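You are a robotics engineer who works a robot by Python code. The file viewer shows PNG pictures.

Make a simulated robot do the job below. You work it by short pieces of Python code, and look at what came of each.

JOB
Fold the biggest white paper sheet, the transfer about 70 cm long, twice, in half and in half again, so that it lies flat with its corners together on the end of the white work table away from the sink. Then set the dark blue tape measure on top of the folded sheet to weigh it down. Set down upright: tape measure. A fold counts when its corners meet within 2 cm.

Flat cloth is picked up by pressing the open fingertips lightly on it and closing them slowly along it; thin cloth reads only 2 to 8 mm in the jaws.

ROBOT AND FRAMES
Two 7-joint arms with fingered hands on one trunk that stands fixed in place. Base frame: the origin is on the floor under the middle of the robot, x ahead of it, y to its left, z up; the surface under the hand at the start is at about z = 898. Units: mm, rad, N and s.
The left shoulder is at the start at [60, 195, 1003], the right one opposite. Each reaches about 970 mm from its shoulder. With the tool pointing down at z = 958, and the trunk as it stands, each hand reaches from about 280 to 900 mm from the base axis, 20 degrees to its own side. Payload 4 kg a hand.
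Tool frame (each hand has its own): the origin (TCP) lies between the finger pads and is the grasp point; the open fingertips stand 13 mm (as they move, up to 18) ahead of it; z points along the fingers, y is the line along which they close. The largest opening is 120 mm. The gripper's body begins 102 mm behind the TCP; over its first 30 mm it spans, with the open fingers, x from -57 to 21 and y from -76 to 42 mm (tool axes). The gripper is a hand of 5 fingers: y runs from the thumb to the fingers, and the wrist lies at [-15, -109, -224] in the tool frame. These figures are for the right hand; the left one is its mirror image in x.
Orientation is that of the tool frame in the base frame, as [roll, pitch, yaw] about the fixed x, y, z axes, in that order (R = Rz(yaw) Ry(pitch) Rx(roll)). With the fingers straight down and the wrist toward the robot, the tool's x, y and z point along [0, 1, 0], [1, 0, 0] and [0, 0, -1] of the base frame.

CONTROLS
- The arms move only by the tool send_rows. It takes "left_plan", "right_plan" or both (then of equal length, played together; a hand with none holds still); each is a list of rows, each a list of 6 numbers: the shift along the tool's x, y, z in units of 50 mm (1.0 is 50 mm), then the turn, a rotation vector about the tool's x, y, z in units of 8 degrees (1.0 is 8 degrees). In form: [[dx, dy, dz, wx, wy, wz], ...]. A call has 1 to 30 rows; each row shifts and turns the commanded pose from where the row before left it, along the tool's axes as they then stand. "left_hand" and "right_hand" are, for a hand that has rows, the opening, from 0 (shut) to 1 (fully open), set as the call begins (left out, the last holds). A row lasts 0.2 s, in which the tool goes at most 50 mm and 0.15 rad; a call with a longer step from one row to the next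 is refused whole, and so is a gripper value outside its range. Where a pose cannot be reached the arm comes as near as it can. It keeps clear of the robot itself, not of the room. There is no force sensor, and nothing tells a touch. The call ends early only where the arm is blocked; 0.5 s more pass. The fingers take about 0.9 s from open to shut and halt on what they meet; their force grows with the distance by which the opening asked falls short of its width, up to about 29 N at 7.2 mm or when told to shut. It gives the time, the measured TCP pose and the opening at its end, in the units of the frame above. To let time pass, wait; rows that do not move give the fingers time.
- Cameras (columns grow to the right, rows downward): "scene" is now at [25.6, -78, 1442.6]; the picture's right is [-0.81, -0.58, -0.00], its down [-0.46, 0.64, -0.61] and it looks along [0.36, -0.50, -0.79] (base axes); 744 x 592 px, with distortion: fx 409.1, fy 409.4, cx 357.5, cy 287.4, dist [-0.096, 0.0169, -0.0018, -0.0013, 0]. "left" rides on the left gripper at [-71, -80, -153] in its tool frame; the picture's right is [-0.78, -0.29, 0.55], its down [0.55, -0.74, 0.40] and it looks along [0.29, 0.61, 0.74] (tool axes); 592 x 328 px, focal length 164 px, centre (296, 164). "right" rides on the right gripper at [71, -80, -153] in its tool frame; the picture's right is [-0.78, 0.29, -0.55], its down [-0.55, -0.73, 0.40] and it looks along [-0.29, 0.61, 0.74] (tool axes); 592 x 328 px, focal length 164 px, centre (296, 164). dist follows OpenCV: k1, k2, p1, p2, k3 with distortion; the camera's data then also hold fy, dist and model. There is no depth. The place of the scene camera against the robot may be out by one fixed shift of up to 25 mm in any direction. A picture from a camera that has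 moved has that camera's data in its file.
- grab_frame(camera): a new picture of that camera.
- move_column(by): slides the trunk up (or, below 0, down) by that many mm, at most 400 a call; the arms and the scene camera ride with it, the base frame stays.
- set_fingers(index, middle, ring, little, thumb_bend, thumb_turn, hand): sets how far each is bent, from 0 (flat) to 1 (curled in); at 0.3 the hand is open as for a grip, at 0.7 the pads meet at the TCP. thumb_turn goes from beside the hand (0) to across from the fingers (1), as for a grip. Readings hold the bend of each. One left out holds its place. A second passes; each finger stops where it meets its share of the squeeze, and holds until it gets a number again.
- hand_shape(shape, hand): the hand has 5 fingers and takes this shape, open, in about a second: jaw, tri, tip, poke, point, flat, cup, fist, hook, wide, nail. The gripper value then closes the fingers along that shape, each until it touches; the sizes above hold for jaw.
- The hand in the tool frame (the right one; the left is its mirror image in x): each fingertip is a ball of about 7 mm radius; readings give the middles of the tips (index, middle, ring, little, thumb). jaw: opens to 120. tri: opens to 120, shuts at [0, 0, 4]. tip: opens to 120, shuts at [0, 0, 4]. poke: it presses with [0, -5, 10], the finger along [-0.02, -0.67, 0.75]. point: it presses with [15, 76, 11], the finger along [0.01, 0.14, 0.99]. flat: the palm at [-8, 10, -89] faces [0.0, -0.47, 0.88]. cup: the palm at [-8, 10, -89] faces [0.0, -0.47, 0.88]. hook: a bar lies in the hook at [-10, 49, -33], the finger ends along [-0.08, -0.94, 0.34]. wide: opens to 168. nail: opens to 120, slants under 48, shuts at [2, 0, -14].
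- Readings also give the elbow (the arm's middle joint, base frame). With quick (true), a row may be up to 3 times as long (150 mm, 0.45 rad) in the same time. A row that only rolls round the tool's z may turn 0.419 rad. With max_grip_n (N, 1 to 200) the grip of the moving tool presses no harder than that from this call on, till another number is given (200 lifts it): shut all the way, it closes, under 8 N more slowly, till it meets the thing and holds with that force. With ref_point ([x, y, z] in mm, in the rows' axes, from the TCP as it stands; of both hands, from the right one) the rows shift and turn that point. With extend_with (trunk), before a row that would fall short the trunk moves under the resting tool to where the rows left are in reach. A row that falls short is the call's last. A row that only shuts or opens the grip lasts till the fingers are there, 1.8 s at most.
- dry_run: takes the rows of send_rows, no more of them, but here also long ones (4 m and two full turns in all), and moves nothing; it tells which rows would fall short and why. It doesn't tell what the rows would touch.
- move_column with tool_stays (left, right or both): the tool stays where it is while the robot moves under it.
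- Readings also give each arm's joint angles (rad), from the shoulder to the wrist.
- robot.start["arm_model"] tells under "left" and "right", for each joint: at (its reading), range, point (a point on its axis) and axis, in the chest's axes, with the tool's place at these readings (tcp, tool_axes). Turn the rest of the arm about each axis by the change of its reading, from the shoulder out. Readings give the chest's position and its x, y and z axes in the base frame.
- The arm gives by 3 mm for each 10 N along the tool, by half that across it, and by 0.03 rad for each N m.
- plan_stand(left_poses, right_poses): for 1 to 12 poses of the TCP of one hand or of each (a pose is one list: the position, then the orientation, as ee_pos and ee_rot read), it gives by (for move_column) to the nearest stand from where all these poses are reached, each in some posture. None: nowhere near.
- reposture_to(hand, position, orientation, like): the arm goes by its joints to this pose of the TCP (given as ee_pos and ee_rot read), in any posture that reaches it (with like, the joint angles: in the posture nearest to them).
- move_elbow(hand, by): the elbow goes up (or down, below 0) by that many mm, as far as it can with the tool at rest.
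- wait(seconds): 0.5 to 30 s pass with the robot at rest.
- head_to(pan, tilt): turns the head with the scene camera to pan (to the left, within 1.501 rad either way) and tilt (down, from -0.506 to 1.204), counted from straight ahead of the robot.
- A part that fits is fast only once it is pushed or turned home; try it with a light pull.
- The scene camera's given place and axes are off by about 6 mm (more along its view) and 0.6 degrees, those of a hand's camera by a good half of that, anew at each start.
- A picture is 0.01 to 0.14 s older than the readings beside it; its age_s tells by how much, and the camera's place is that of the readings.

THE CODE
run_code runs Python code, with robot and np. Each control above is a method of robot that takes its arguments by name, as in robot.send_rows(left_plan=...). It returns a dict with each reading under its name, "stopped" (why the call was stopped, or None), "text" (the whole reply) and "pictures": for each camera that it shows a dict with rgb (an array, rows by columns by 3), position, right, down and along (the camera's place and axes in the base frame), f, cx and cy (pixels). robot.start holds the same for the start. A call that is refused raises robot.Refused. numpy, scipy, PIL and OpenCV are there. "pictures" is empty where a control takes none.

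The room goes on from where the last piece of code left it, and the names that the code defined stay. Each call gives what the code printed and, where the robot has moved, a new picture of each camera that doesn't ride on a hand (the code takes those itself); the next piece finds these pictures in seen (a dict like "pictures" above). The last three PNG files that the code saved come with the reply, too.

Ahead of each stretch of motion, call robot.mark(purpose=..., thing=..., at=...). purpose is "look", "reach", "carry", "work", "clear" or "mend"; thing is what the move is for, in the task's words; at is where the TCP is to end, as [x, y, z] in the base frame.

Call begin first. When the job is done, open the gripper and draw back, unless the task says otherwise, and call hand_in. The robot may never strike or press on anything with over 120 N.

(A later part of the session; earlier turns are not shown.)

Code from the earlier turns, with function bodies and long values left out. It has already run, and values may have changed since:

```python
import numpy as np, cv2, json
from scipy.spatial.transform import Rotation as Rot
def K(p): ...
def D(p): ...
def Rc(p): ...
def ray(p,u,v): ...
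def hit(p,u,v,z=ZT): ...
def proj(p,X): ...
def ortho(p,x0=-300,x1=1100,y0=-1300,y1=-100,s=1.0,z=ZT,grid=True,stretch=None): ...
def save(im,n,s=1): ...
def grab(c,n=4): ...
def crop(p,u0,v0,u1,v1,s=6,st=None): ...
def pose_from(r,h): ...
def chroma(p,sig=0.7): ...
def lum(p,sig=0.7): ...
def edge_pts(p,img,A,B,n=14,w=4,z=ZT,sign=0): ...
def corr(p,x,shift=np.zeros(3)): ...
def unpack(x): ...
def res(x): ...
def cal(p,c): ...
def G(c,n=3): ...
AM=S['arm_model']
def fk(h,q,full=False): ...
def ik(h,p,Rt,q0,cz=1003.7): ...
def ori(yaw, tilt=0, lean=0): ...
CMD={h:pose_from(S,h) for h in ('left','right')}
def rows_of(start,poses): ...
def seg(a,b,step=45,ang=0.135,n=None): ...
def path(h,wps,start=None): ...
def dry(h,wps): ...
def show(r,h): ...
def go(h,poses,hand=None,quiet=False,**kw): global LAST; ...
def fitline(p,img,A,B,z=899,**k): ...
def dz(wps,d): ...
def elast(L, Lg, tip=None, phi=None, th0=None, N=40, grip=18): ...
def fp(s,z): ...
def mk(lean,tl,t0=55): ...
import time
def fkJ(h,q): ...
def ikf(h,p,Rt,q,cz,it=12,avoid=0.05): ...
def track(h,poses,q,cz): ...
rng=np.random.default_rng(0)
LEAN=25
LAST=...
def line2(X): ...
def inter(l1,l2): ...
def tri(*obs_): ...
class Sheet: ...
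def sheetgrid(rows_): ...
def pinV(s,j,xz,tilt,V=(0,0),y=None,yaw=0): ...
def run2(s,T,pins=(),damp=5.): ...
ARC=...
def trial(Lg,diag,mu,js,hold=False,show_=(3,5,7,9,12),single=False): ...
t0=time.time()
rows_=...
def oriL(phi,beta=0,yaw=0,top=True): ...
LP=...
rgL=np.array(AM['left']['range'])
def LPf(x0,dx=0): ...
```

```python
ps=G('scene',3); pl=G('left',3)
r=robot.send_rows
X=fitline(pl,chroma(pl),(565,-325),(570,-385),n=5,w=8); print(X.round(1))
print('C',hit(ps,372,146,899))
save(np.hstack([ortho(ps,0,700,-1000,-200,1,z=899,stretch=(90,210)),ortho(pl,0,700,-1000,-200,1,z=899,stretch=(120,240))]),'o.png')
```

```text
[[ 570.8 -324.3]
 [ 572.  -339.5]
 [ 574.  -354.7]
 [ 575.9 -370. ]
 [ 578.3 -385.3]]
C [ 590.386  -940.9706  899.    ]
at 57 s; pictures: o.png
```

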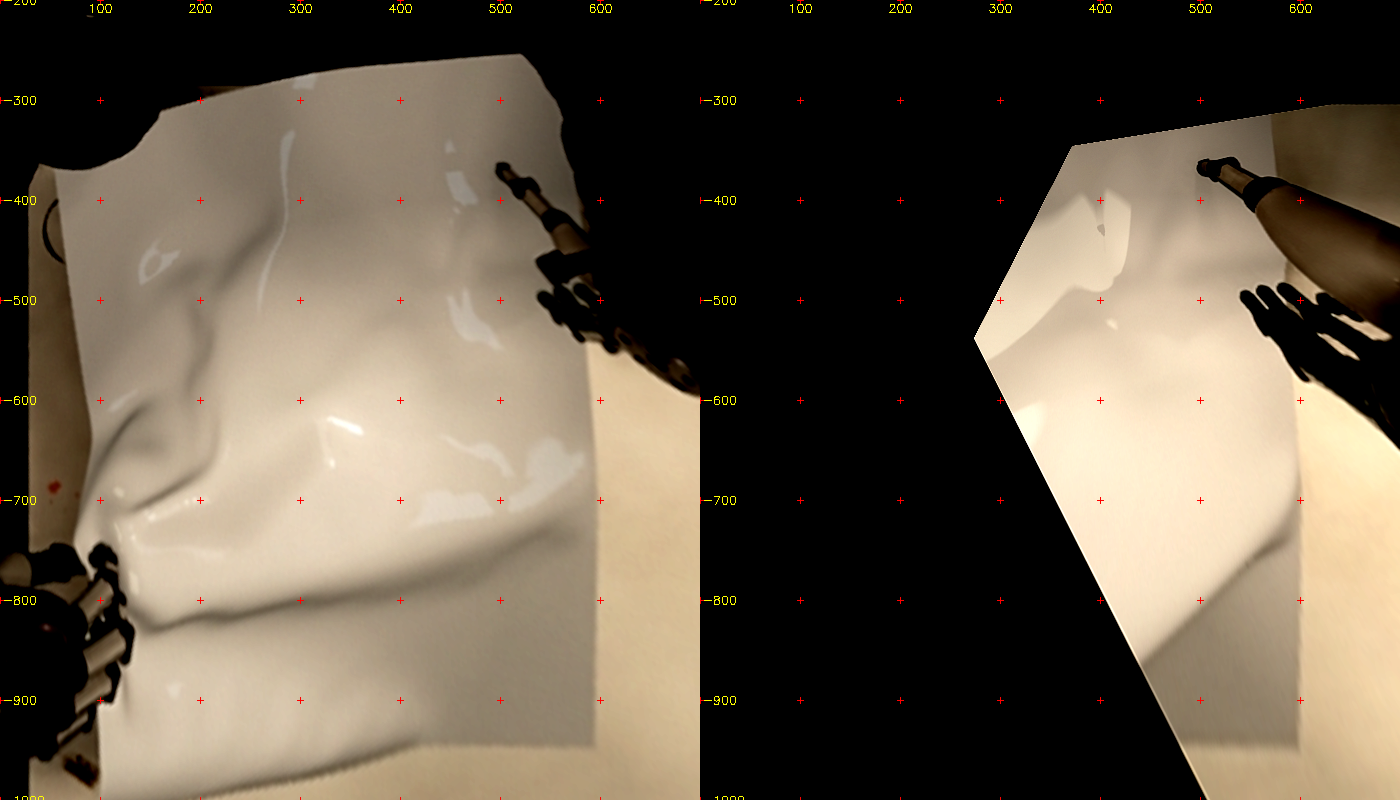

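```python
def go2(pl_,pr_,lh=None,rh=None,quiet=False,**kw):
    global LAST
    n=max(len(pl_),len(pr_)); pl_=list(pl_)+[pl_[-1] if pl_ else CMD['left']]*(n-len(pl_)); pr_=list(pr_)+[pr_[-1] if pr_ else CMD['right']]*(n-len(pr_))
    for i in range(0,n,30):
        a=dict(left_plan=rows_of(CMD['left'],pl_[i:i+30]),right_plan=rows_of(CMD['right'],pr_[i:i+30]))
        if i==0 and lh is not None: a['left_hand']=lh
        if i==0 and rh is not None: a['right_hand']=rh
        r=robot.send_rows(**a,**kw); LAST=r
        CMD['left']=(np.array(pl_[i:i+30][-1][0],float),pl_[i:i+30][-1][1]); CMD['right']=(np.array(pr_[i:i+30][-1][0],float),pr_[i:i+30][-1][1])
        if r['stopped']:
            print('STOPPED',r['text'])
            for h in CMD: CMD[h]=pose_from(r,h)
            break
    if not quiet: show(r,'left'); show(r,'right')
    return r
robot.mark(purpose="mend",thing="white paper sheet",at=[10,-616,908])
PL=seg(CMD['left'],((498,-450,907),ori(-76.5,1.4)),n=10)
PR=seg(CMD['right'],((42,-616,985),ori(2,45,LEAN)),n=4); PR+=seg(PR[-1],((20,-616,932),ori(1,53,LEAN)),n=3); PR+=seg(PR[-1],((10,-616,908),ori(0,55,LEAN)),n=3)
r=go2(PL,PR)
PR=[CMD['right']]*2+seg(CMD['right'],((-30,-616,908),ori(0,55,LEAN)),n=3)
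PL=[CMD['left']]*2+seg(CMD['left'],((490,-447,935),ori(-76,1.4)),n=3)
r=go2(PL,PR,rh=0.5)
pr=G('right',1); save(pr['rgb'],'r.png',2); pl=G('left',1); save(pl['rgb'],'l.png',2); ps=G('scene',3); save(crop(ps,160,100,700,480,2,(60,220)),'s.png')
```

```text
left t 59.2 pos [497.4, -450.2, 909.5] cmd [ 498. -450.  907.] rot err [ 0.05  0.29 -0.24] w 107.7 stopped None
  bend [0.3, 0.3, 0.3, 0.3, 0.38, 0.97] q [-0.963, 1.454, -0.023, 0.819, 0.134, 0.534, -0.499] elbow [262.1, -76.9, 1255.7] chest z 1152.7
  tips [[(508.0), (-517.2), (905.2)], [(523.7), (-512.8), (906.6)], [(541.6), (-508.4), (910.9)], [(555.6), (-506.2), (929.3)], [(482.6), (-389.6), (905.2)]]
right t 59.2 pos [10.2, -615.6, 909.1] cmd [  10. -616.  908.] rot err [ 0.28 -0.36 -0.05] w 0.1 stopped None
  bend [0.71, 0.71, 0.71, 0.72, 0.7, 1.0] q [-0.147, -1.255, -1.925, 1.728, 0.661, 1.199, -2.66] elbow [-271.5, -307.6, 1216.5] chest z 1152.7
  tips [[(17.4), (-612.0), (906.0)], [(11.9), (-629.4), (910.7)], [(0.0), (-639.9), (915.2)], [(-13.2), (-647.5), (929.3)], [(8.5), (-616.6), (900.6)]]
left t 61.4 pos [488.6, -446.8, 937.6] cmd [ 490. -447.  935.] rot err [-0.18 -0.17 -0.21] w 113.8 stopped None
  bend [0.3, 0.3, 0.3, 0.3, 0.15, 0.97] q [-0.986, 1.381, -0.035, 0.89, 0.147, 0.536, -0.478] elbow [256.6, -71.3, 1279.4] chest z 1152.4
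  tips [[(499.7), (-513.8), (933.6)], [(515.3), (-509.2), (934.9)], [(533.3), (-504.7), (939.1)], [(547.4), (-502.2), (957.4)], [(472.0), (-381.5), (934.8)]]
right t 61.4 pos [-31.0, -616.0, 907.5] cmd [ -30. -616.  908.] rot err [0.04 0.18 0.28] w 60.7 stopped None
  bend [0.5, 0.5, 0.5, 0.5, 0.5, 1.0] q [-0.126, -1.274, -1.93, 1.637, 0.62, 1.29, -2.595] elbow [-273.2, -295.1, 1211.5] chest z 1152.4
  tips [[(-3.3), (-612.4), (933.1)], [(-10.3), (-628.0), (937.9)], [(-18.3), (-641.9), (945.6)], [(-34.0), (-648.0), (957.9)], [(-50.0), (-618.0), (873.7)]]
at 63 s; pictures: scene, r.png, l.png, s.png
```

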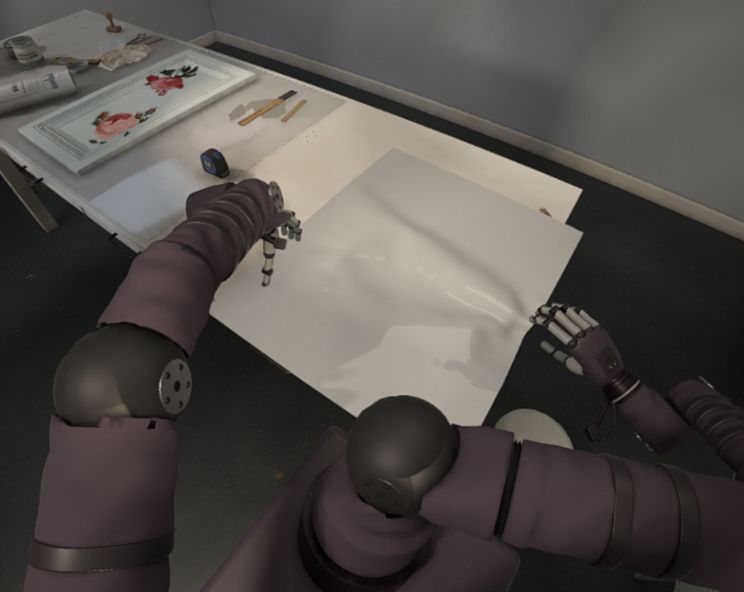

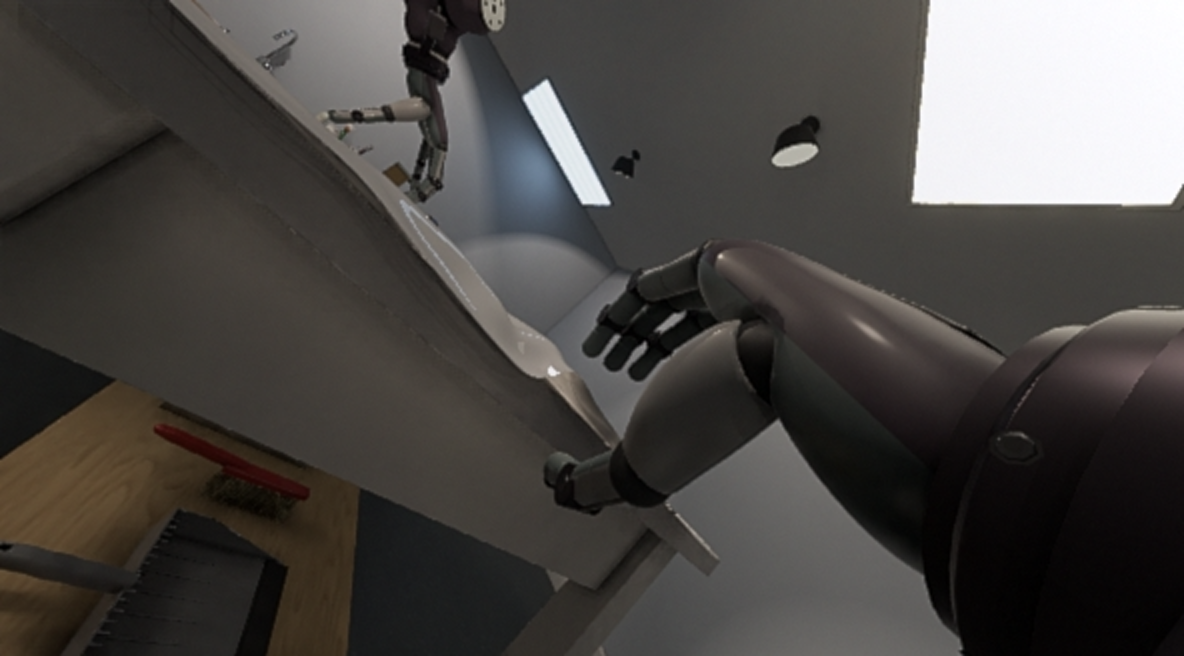

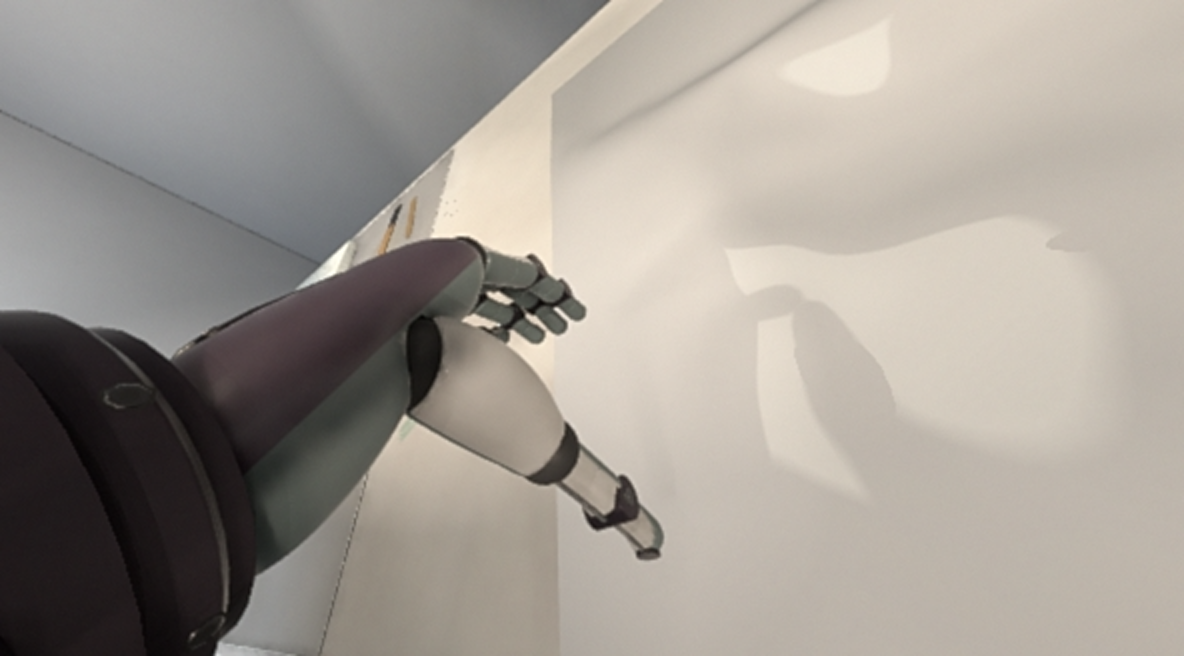

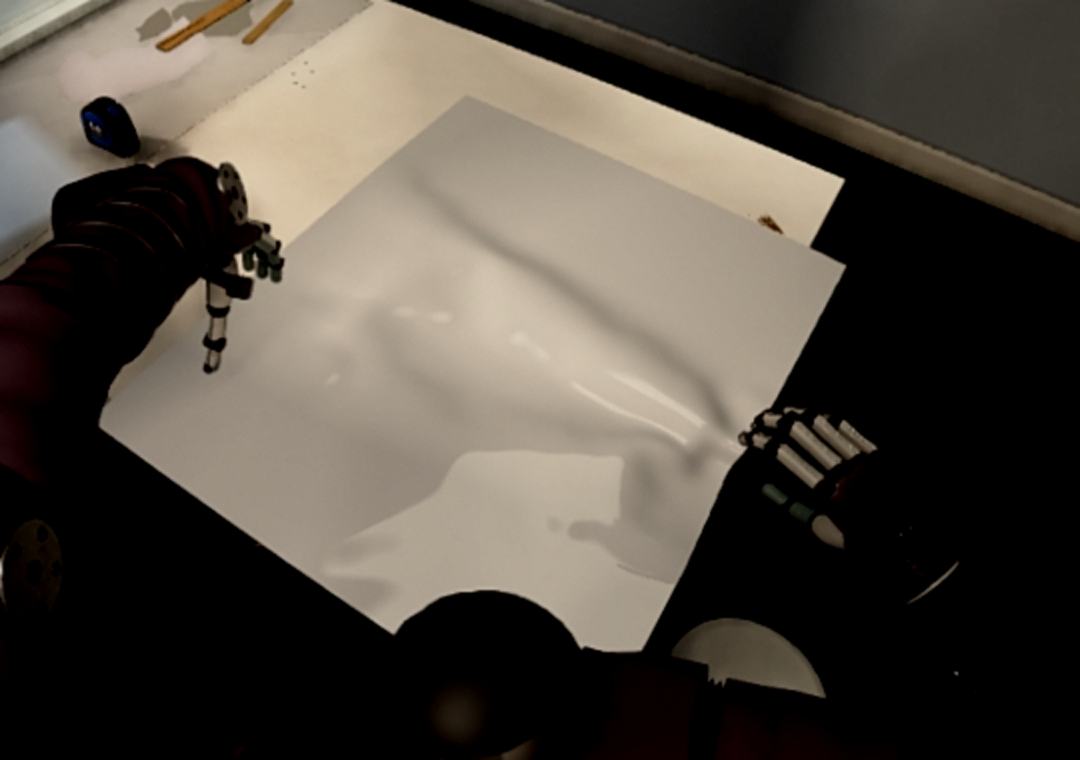

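```python
ps=G('scene',6); pr=G('right',6); pl=G('left',6)
save(crop(pr,150,60,380,300,5,(20,180)),'r.png')
save(np.hstack([ortho(ps,-80,620,-1050,-200,1,z=899,stretch=(120,200)),ortho(pl,-80,620,-1050,-200,1,z=899,stretch=(150,230))]),'o.png')
save(crop(ps,430,250,600,400,6,(120,200)),'s.png')
```

```text
at 65 s; pictures: r.png, o.png, s.png
```

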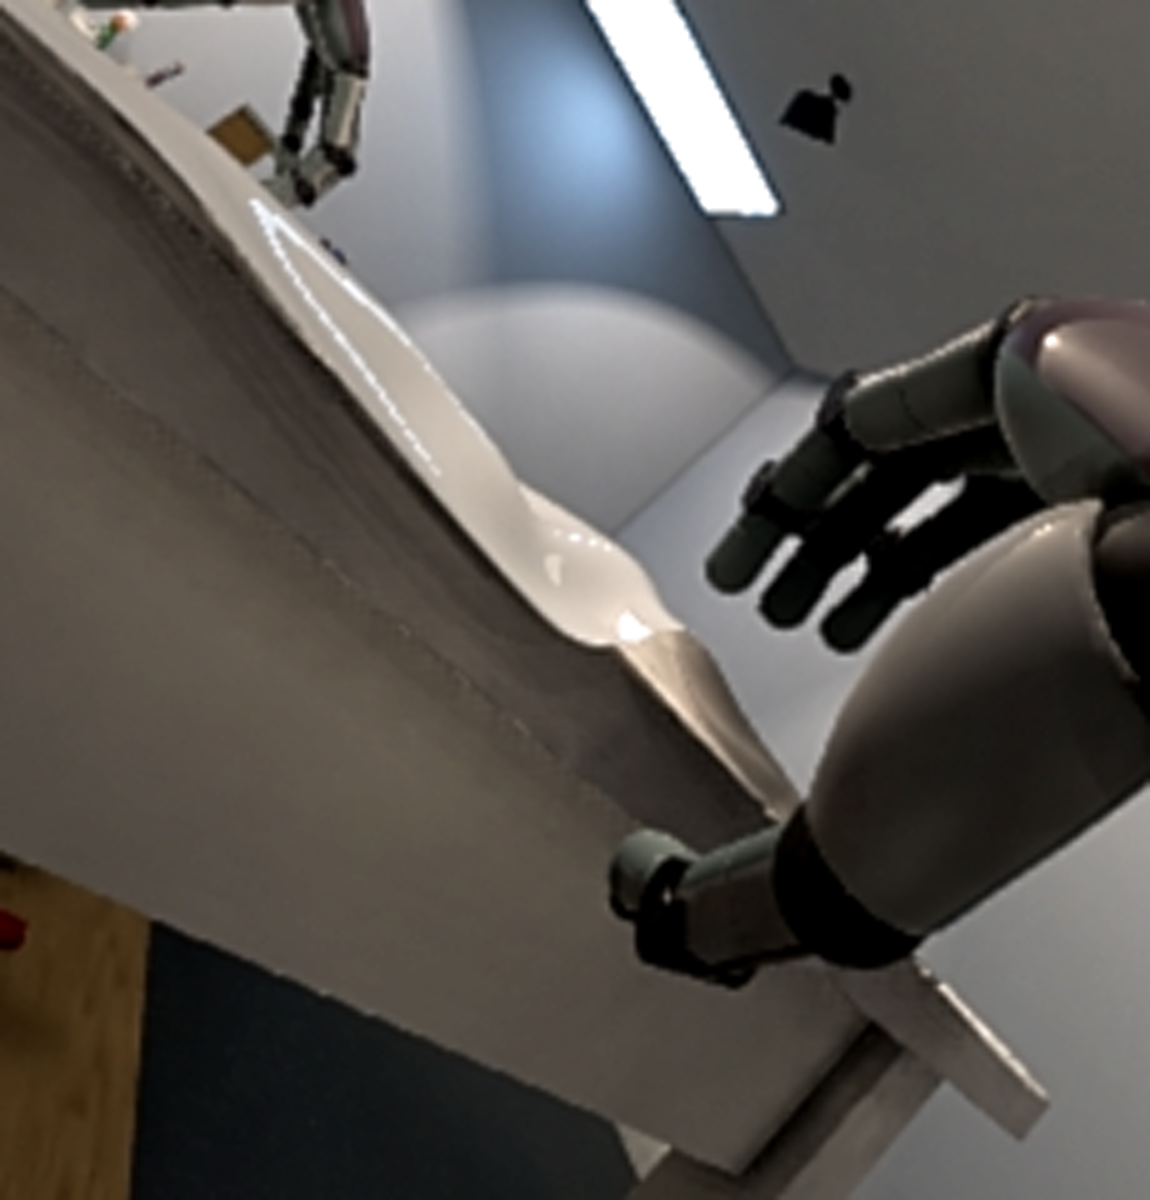

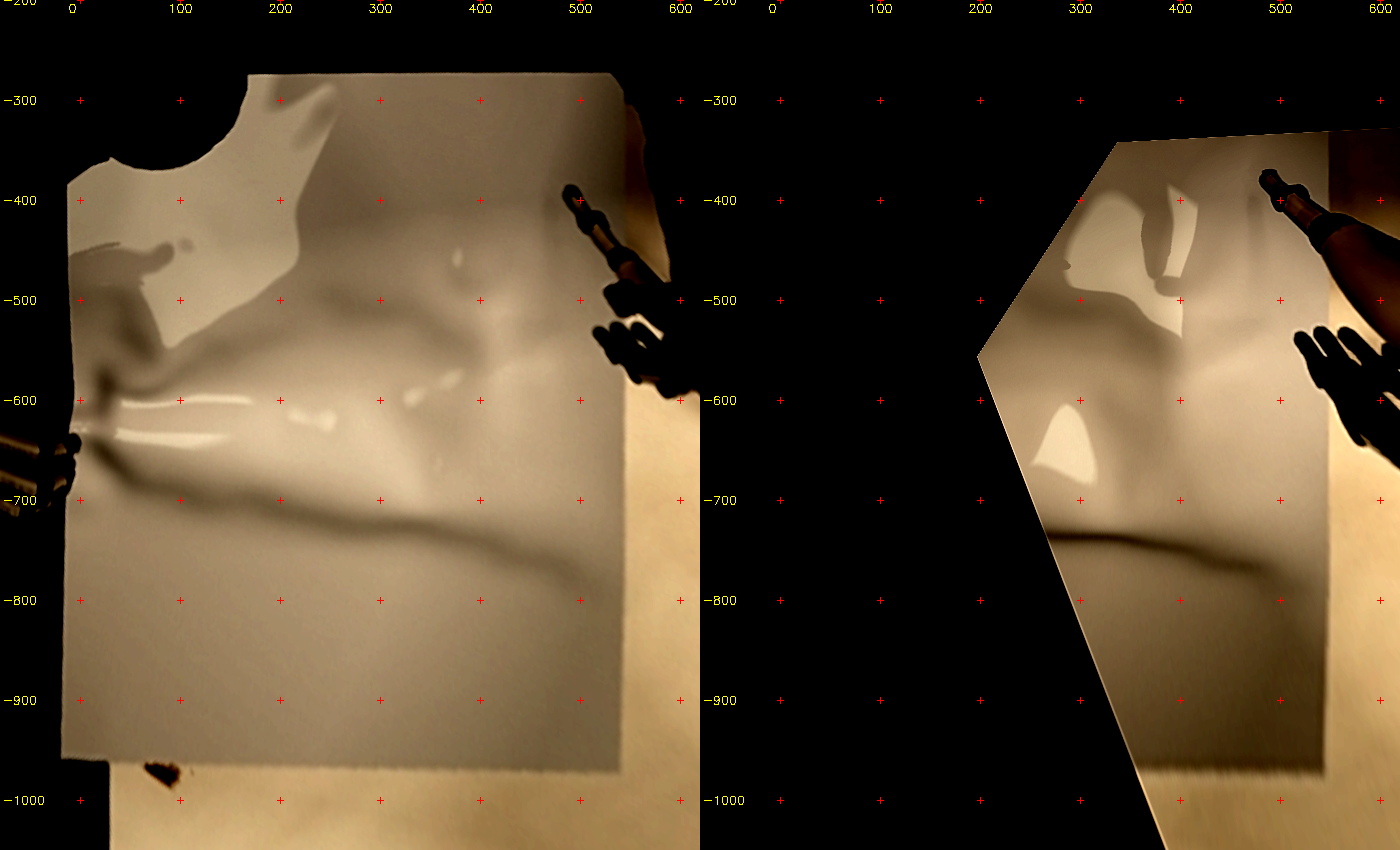

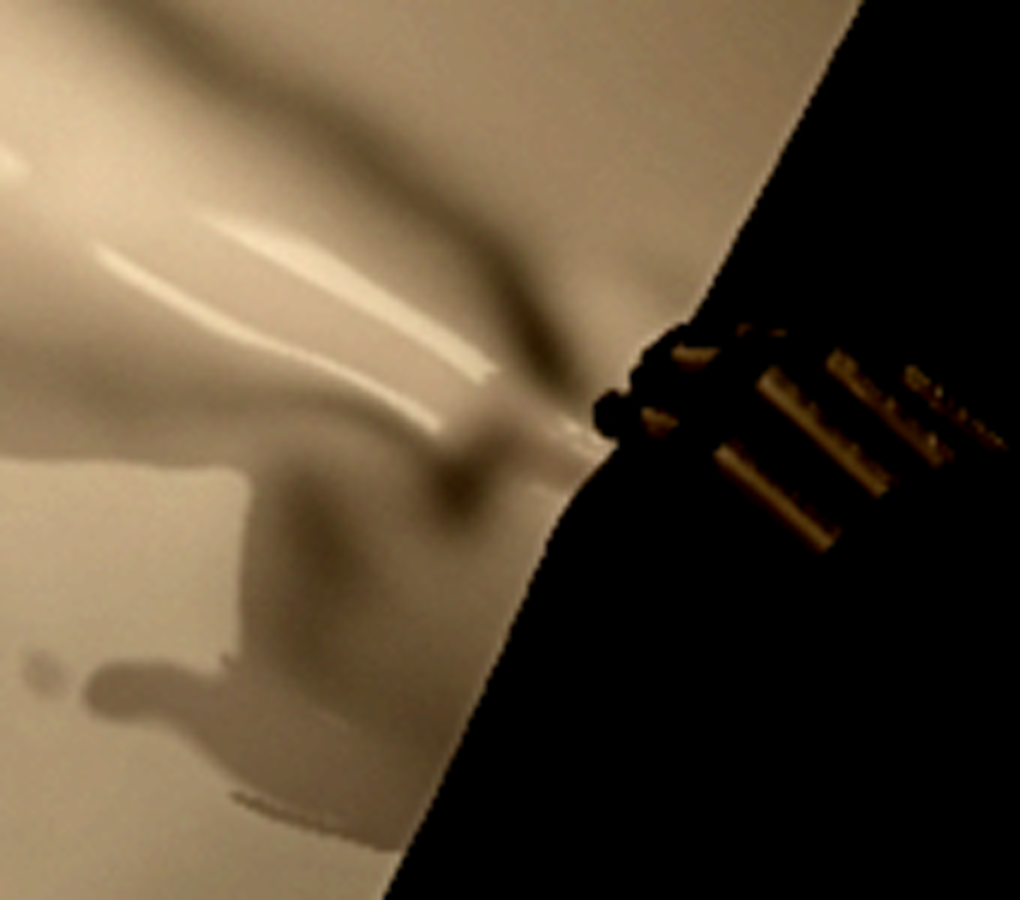

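```python
robot.mark(purpose="mend",thing="white paper sheet",at=[105,-640,907])
o=ori(-5,1.0)
PR=path('right',[((-25,-622,968),ori(0,42,20)),((65,-636,962),ori(-3,12,6)),((105,-640,935),o)])
PL=seg(CMD['left'],((352,-432,935),ori(-76,1.4)),n=len(PR))
r=go2(PL,PR,rh=0.8)
ps1=G('scene',1)
r=go('right',path('right',[((105,-640,915),o,10),((105,-640,908.5),o,4)]))
ps=G('scene',1); pr=G('right',1)
save(np.hstack([crop(q,330,200,620,420,3,(100,210)) for q in (ps1,ps)]),'s.png'); save(pr['rgb'],'r.png',2)
```

```text
left t 68.2 pos [351.0, -430.8, 936.3] cmd [ 352. -432.  935.] rot err [-0.12 -0.05 -0.1 ] w 113.8 stopped None
  bend [0.3, 0.3, 0.3, 0.3, 0.15, 0.97] q [-1.23, 1.152, -0.105, 1.412, 0.26, 0.244, -0.389] elbow [177.2, -65.0, 1361.9] chest z 1152.7
  tips [[(361.9), (-497.8), (932.2)], [(377.6), (-493.3), (933.6)], [(395.6), (-488.8), (937.8)], [(409.6), (-486.4), (956.1)], [(334.5), (-365.5), (933.6)]]
right t 68.2 pos [107.8, -640.7, 935.8] cmd [ 105. -640.  935.] rot err [0.16 0.23 0.09] w 94.8 stopped None
  bend [0.38, 0.38, 0.38, 0.38, 0.39, 0.99] q [-0.538, -0.372, -1.955, 1.895, 0.452, 0.726, -1.834] elbow [-40.9, -399.3, 1420.8] chest z 1152.7
  tips [[(161.8), (-639.0), (931.3)], [(160.4), (-656.1), (931.3)], [(161.2), (-673.5), (936.7)], [(161.9), (-687.8), (951.3)], [(51.5), (-636.4), (930.6)]]
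right t 69.6 pos [106.5, -640.9, 910.4] cmd [ 105.  -640.   908.5] rot err [0.28 0.23 0.09] w 94.8 stopped None
  bend [0.38, 0.38, 0.38, 0.38, 0.39, 0.98] q [-0.607, -0.429, -2.014, 1.901, 0.419, 0.67, -1.843] elbow [-50.8, -413.1, 1406.8] chest z 1153.4
  tips [[(160.5), (-639.2), (905.8)], [(159.9), (-656.3), (907.0)], [(159.9), (-673.7), (911.2)], [(160.6), (-688.0), (925.8)], [(50.2), (-636.6), (905.3)]]
at 70 s; pictures: scene, s.png, r.png
```

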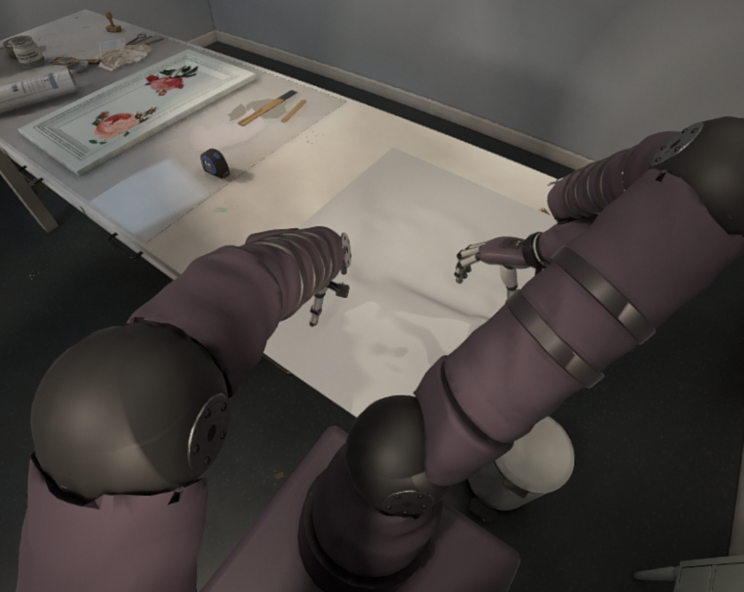

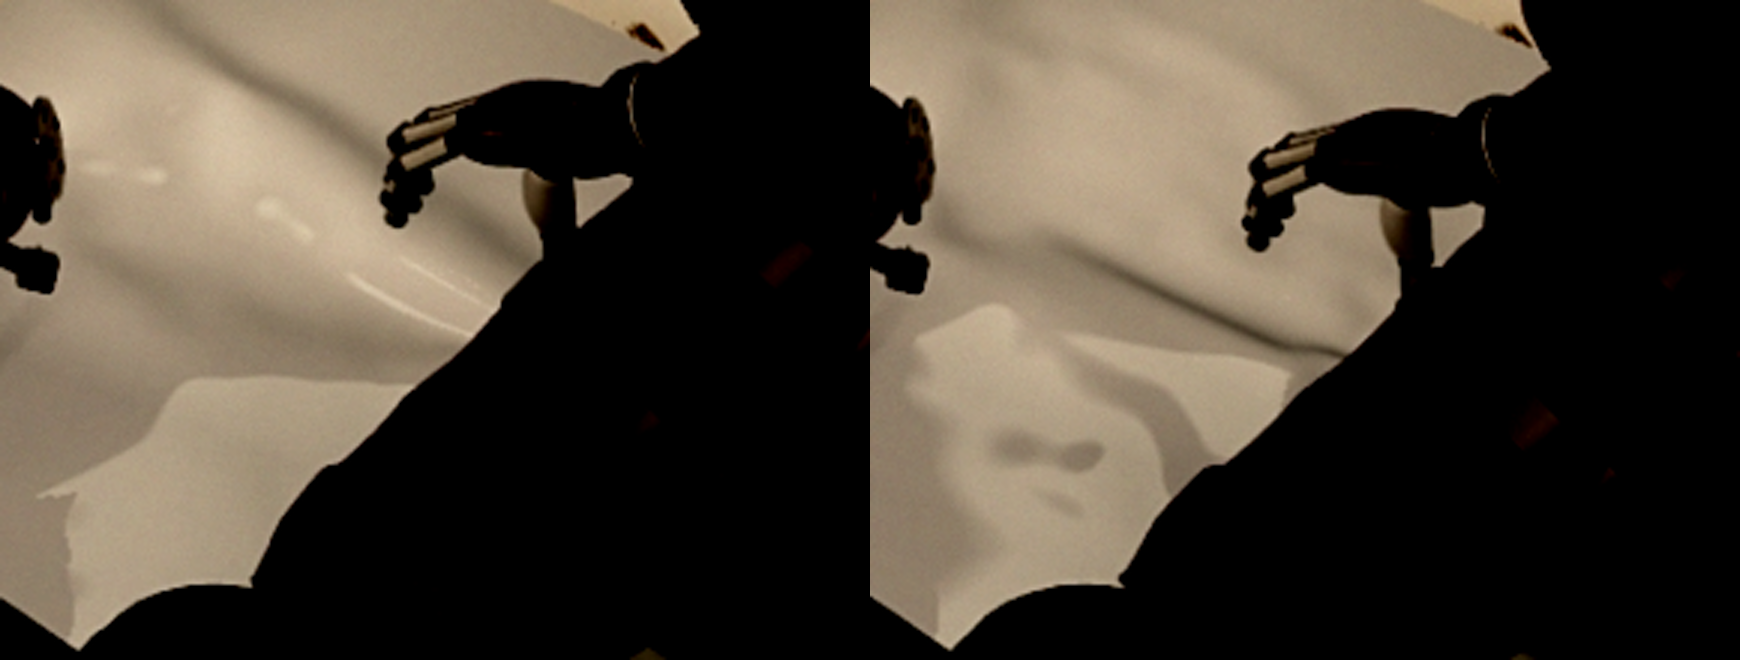

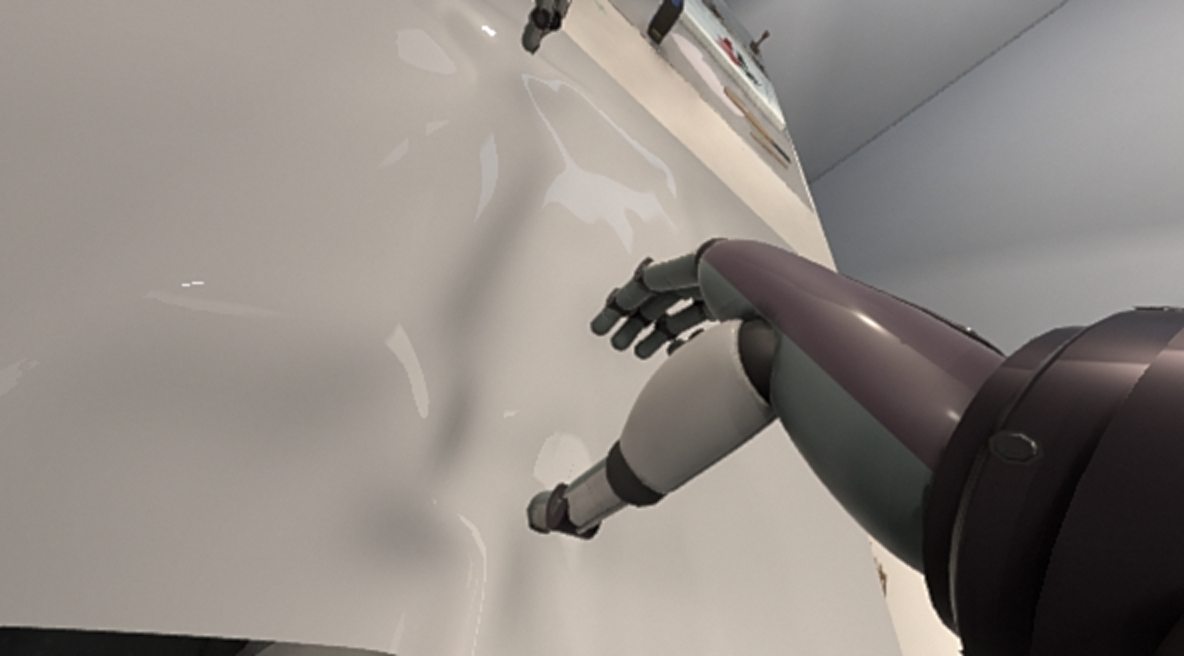

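```python
ol=ori(-76,1.4)
r=go('left',path('left',[((350,-412,916),ol,20),((350,-412,907),ol,5)]),quiet=True)
r=go('right',path('right',[((105,-653,908.5),CMD['right'][1],4.5)]))
ps1=G('scene',1)
robot.mark(purpose="reach",thing="white paper sheet",at=[8,-797,908])
r=go('right',path('right',[((100,-665,935),CMD['right'][1],30),((30,-745,975),ori(0,25,15)),((-40,-795,975),ori(0,45,LEAN))]))
r=robot.hand_shape(shape='tip',hand='right'); LAST=r; show(r,'right'); print(r['right_fingertips'])
ps=G('scene',2); pr=G('right',2)
save(np.hstack([crop(q,330,200,620,420,3,(100,210)) for q in (ps1,ps)]),'s.png'); save(pr['rgb'],'r.png',2)
save(ortho(ps,-80,620,-1050,-200,1,z=899,stretch=(120,200)),'o.png')
```

```text
right t 73.9 pos [105.5, -651.0, 911.0] cmd [ 105.  -653.   908.5] rot err [0.28 0.29 0.09] w 93.4 stopped None
  bend [0.38, 0.37, 0.38, 0.38, 0.41, 0.98] q [-0.637, -0.45, -2.032, 1.864, 0.386, 0.682, -1.812] elbow [-55.1, -420.2, 1401.3] chest z 1153.4
  tips [[(159.5), (-649.3), (906.4)], [(160.6), (-666.7), (907.2)], [(158.9), (-683.8), (911.8)], [(159.6), (-698.2), (926.3)], [(51.4), (-645.1), (907.2)]]
right t 76.1 pos [-39.6, -796.2, 974.8] cmd [ -40. -795.  975.] rot err [-0.04 -0.15 -0.06] w 94.9 stopped None
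  bend [0.38, 0.38, 0.38, 0.38, 0.39, 0.99] q [-0.44, -1.154, -1.799, 1.143, 0.515, 1.258, -2.243] elbow [-218.8, -404.4, 1218.5] chest z 1152.0
  tips [[(3.6), (-792.5), (1007.4)], [(-0.9), (-808.7), (1014.2)], [(-8.4), (-821.3), (1023.0)], [(-20.5), (-827.9), (1038.2)], [(-76.9), (-798.9), (933.2)]]
right t 77.0 pos [-39.9, -796.0, 974.6] cmd [ -40. -795.  975.] rot err [-0.06 -0.07 -0.05] w 117.5 stopped None
  bend [0.3, 0.9, 0.92, 0.92, 0.26, 0.97] q [-0.438, -1.154, -1.799, 1.147, 0.517, 1.255, -2.243] elbow [-219.1, -400.6, 1224.3] chest z 1152.0
  tips [[(11.0), (-797.6), (1018.2)], [(-79.5), (-782.9), (1004.4)], [(-92.6), (-793.3), (1012.4)], [(-102.5), (-802.4), (1019.5)], [(-86.6), (-796.8), (925.5)]]
[[0.7, 66.8, 5.4], [-8.9, -6.9, -50.0], [-24.7, -10.5, -59.1], [-38.0, -12.5, -66.1], [0.1, -67.7, 1.8]]
at 77 s; pictures: scene, s.png, r.png, o.png
```

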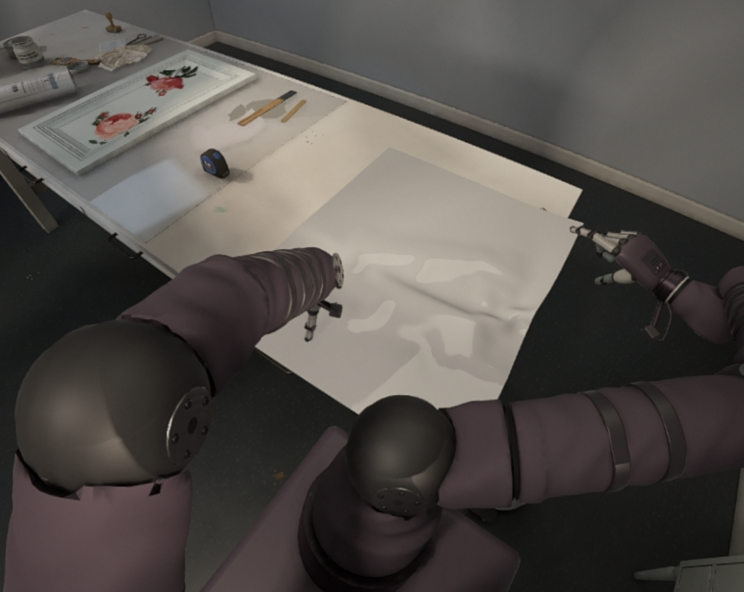

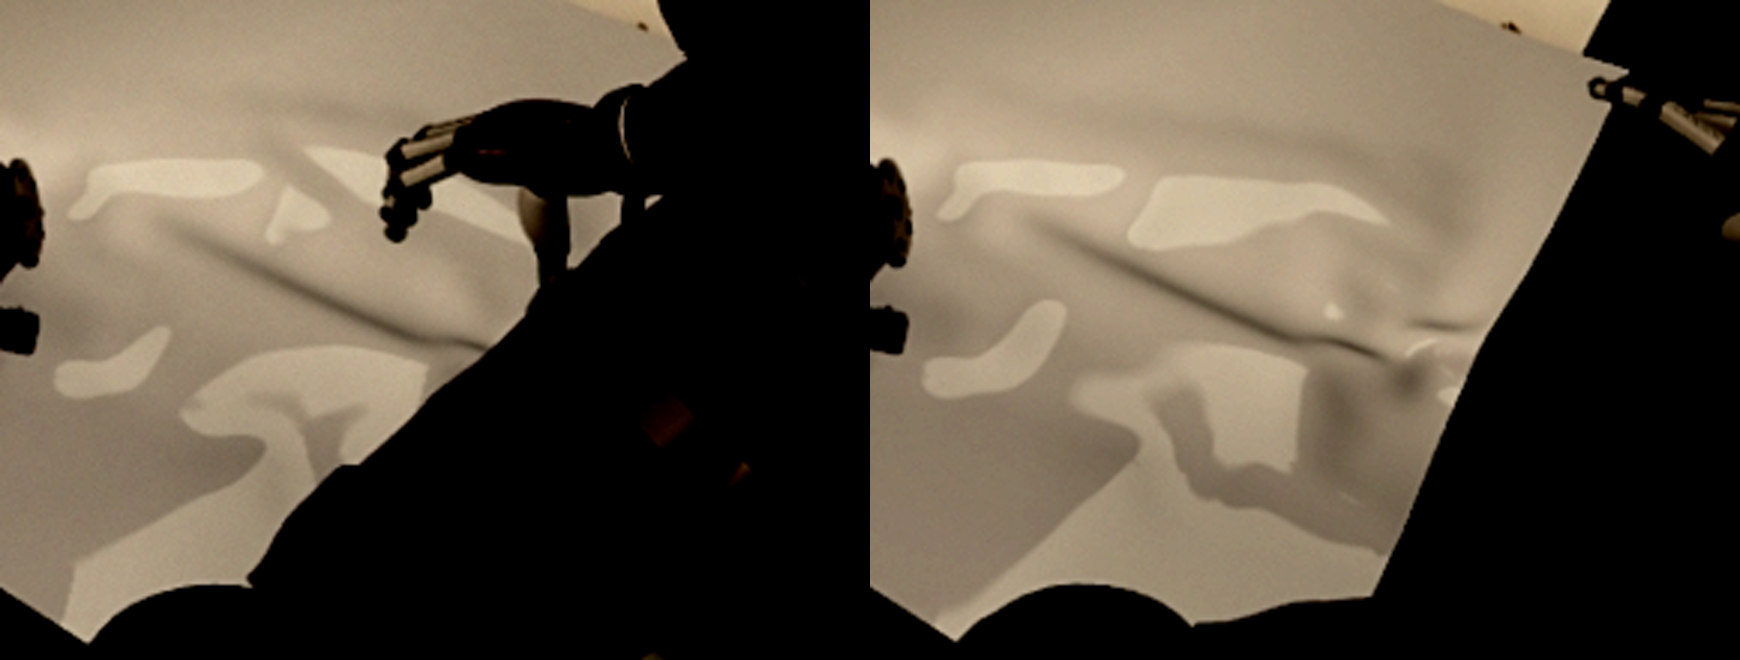

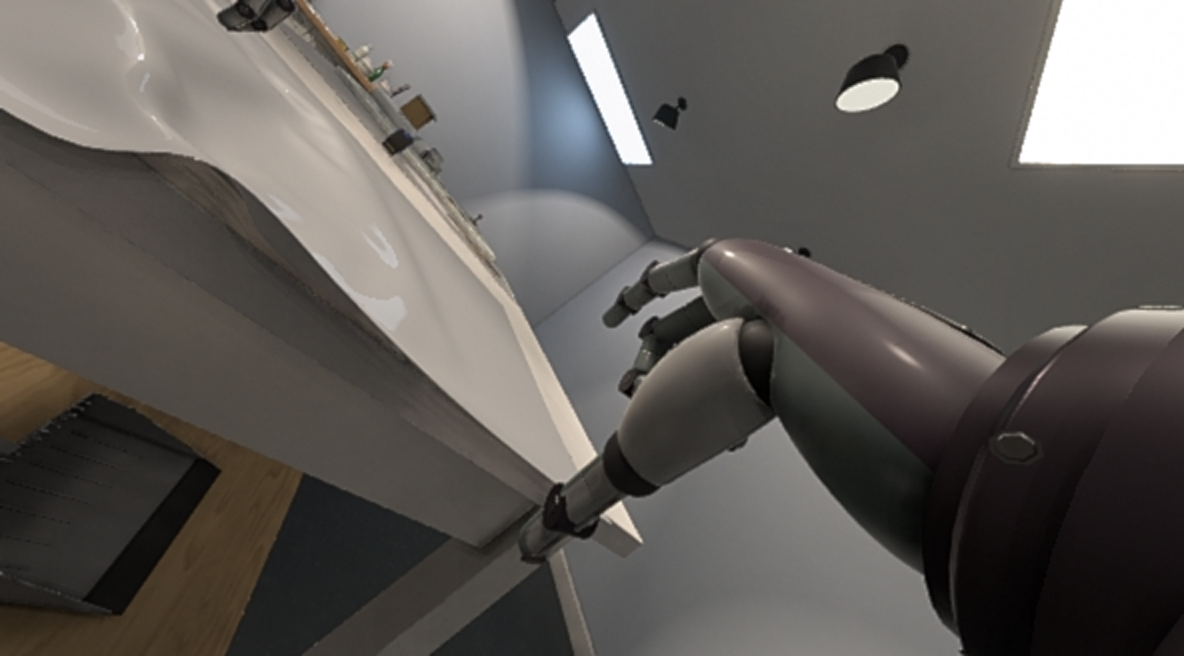

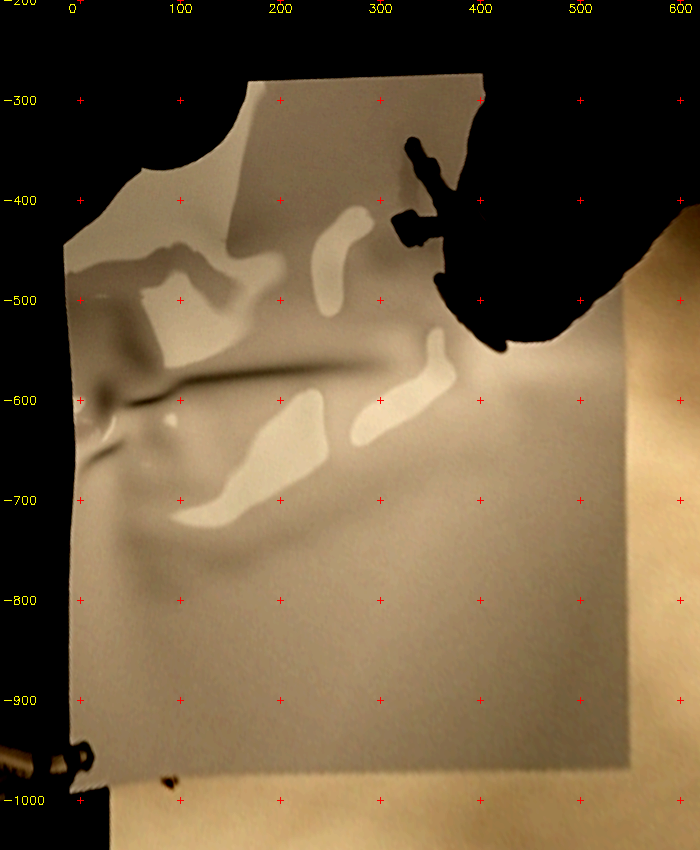

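```python
ps=G('scene',3); pr=G('right',3)
us=edge_pts(ps,lum(ps),(-7,-700),(-11,-900),n=9,z=899,w=6)
im=crop(pr,100,60,340,300,4)
for u in us:
    X=np.array([hit(ps,*u,z) for z in (899,909,919,929)])
    for k,uv in enumerate(proj(pr,X)): cv2.circle(im,(int((uv[0]-100+.5)*4),int((uv[1]-60+.5)*4)),2,[(255,0,0),(0,255,0),(0,0,255),(255,255,0)][k],-1)
    print(X.round().tolist())
save(im,'r.png')
```

```text
[[-9.0, -700.0, 899.0], [-8.0, -691.0, 909.0], [-8.0, -682.0, 919.0], [-7.0, -672.0, 929.0]]
[[-11.0, -725.0, 899.0], [-10.0, -715.0, 909.0], [-9.0, -706.0, 919.0], [-9.0, -696.0, 929.0]]
[[-12.0, -750.0, 899.0], [-11.0, -740.0, 909.0], [-10.0, -730.0, 919.0], [-10.0, -720.0, 929.0]]
[[-12.0, -775.0, 899.0], [-12.0, -765.0, 909.0], [-11.0, -754.0, 919.0], [-10.0, -744.0, 929.0]]
[[-13.0, -800.0, 899.0], [-12.0, -789.0, 909.0], [-11.0, -778.0, 919.0], [-11.0, -768.0, 929.0]]
[[-13.0, -825.0, 899.0], [-12.0, -814.0, 909.0], [-12.0, -803.0, 919.0], [-11.0, -792.0, 929.0]]
[[-13.0, -850.0, 899.0], [-12.0, -838.0, 909.0], [-12.0, -827.0, 919.0], [-11.0, -816.0, 929.0]]
[[-13.0, -875.0, 899.0], [-12.0, -863.0, 909.0], [-11.0, -851.0, 919.0], [-11.0, -840.0, 929.0]]
[[-13.0, -900.0, 899.0], [-12.0, -888.0, 909.0], [-11.0, -876.0, 919.0], [-11.0, -864.0, 929.0]]
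at 77 s; pictures: r.png
```

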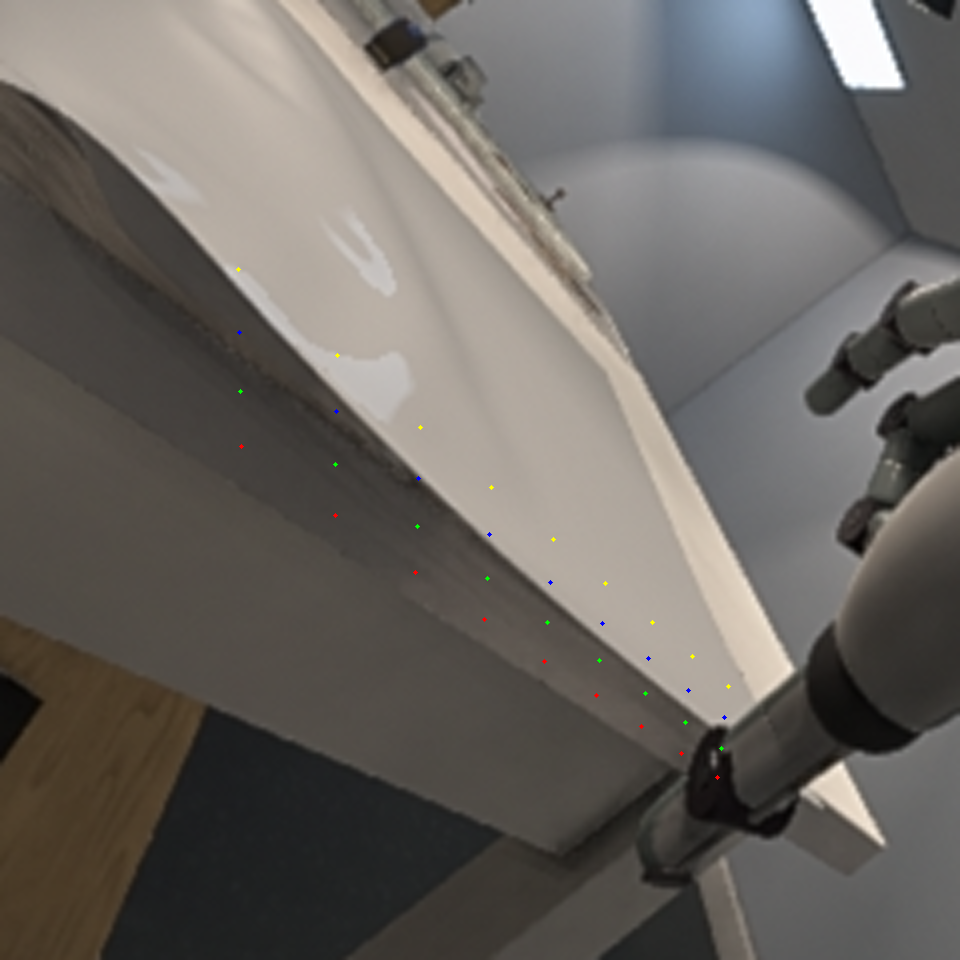

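```python
LEAN=30
o=ori(0,60,LEAN)
robot.mark(purpose="reach",thing="white paper sheet",at=[2,-808,911])
r=go('right',path('right',[((-38,-808,922),o,30),((-18,-808,912),o,22),((2,-808,911),o,11)]),hand=0.4)
r=go('right',[CMD['right']],hand=0.0,max_grip_n=6)
pr=G('right',1); ps=G('scene',1); save(crop(pr,150,60,450,328,4),'r.png'); save(crop(ps,460,180,660,400,5),'s.png')
```

```text
right t 79.0 pos [0.4, -808.0, 911.9] cmd [   2. -808.  911.] rot err [ 0.15 -0.02 -0.01] w 47.0 stopped None
  bend [0.57, 0.93, 0.96, 0.96, 0.53, 1.0] q [-0.586, -1.346, -1.923, 1.038, 0.742, 1.328, -2.436] elbow [-209.3, -423.5, 1140.0] chest z 1152.0
  tips [[(16.2), (-810.2), (932.9)], [(-50.0), (-787.8), (932.8)], [(-65.6), (-795.5), (938.6)], [(-76.3), (-802.8), (945.2)], [(-11.6), (-810.1), (884.3)]]
right t 81.4 pos [0.6, -807.8, 912.1] cmd [   2. -808.  911.] rot err [ 0.12  0.08 -0.06] w 0.3 stopped None
  bend [0.7, 0.93, 0.95, 0.96, 0.7, 1.0] q [-0.586, -1.346, -1.922, 1.038, 0.742, 1.328, -2.436] elbow [-209.3, -423.5, 1140.0] chest z 1152.0
  tips [[(7.9), (-810.8), (912.7)], [(-48.5), (-787.9), (932.3)], [(-64.7), (-795.2), (938.8)], [(-75.1), (-804.1), (944.7)], [(0.5), (-810.4), (901.5)]]
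at 81 s; pictures: scene, r.png, s.png
```

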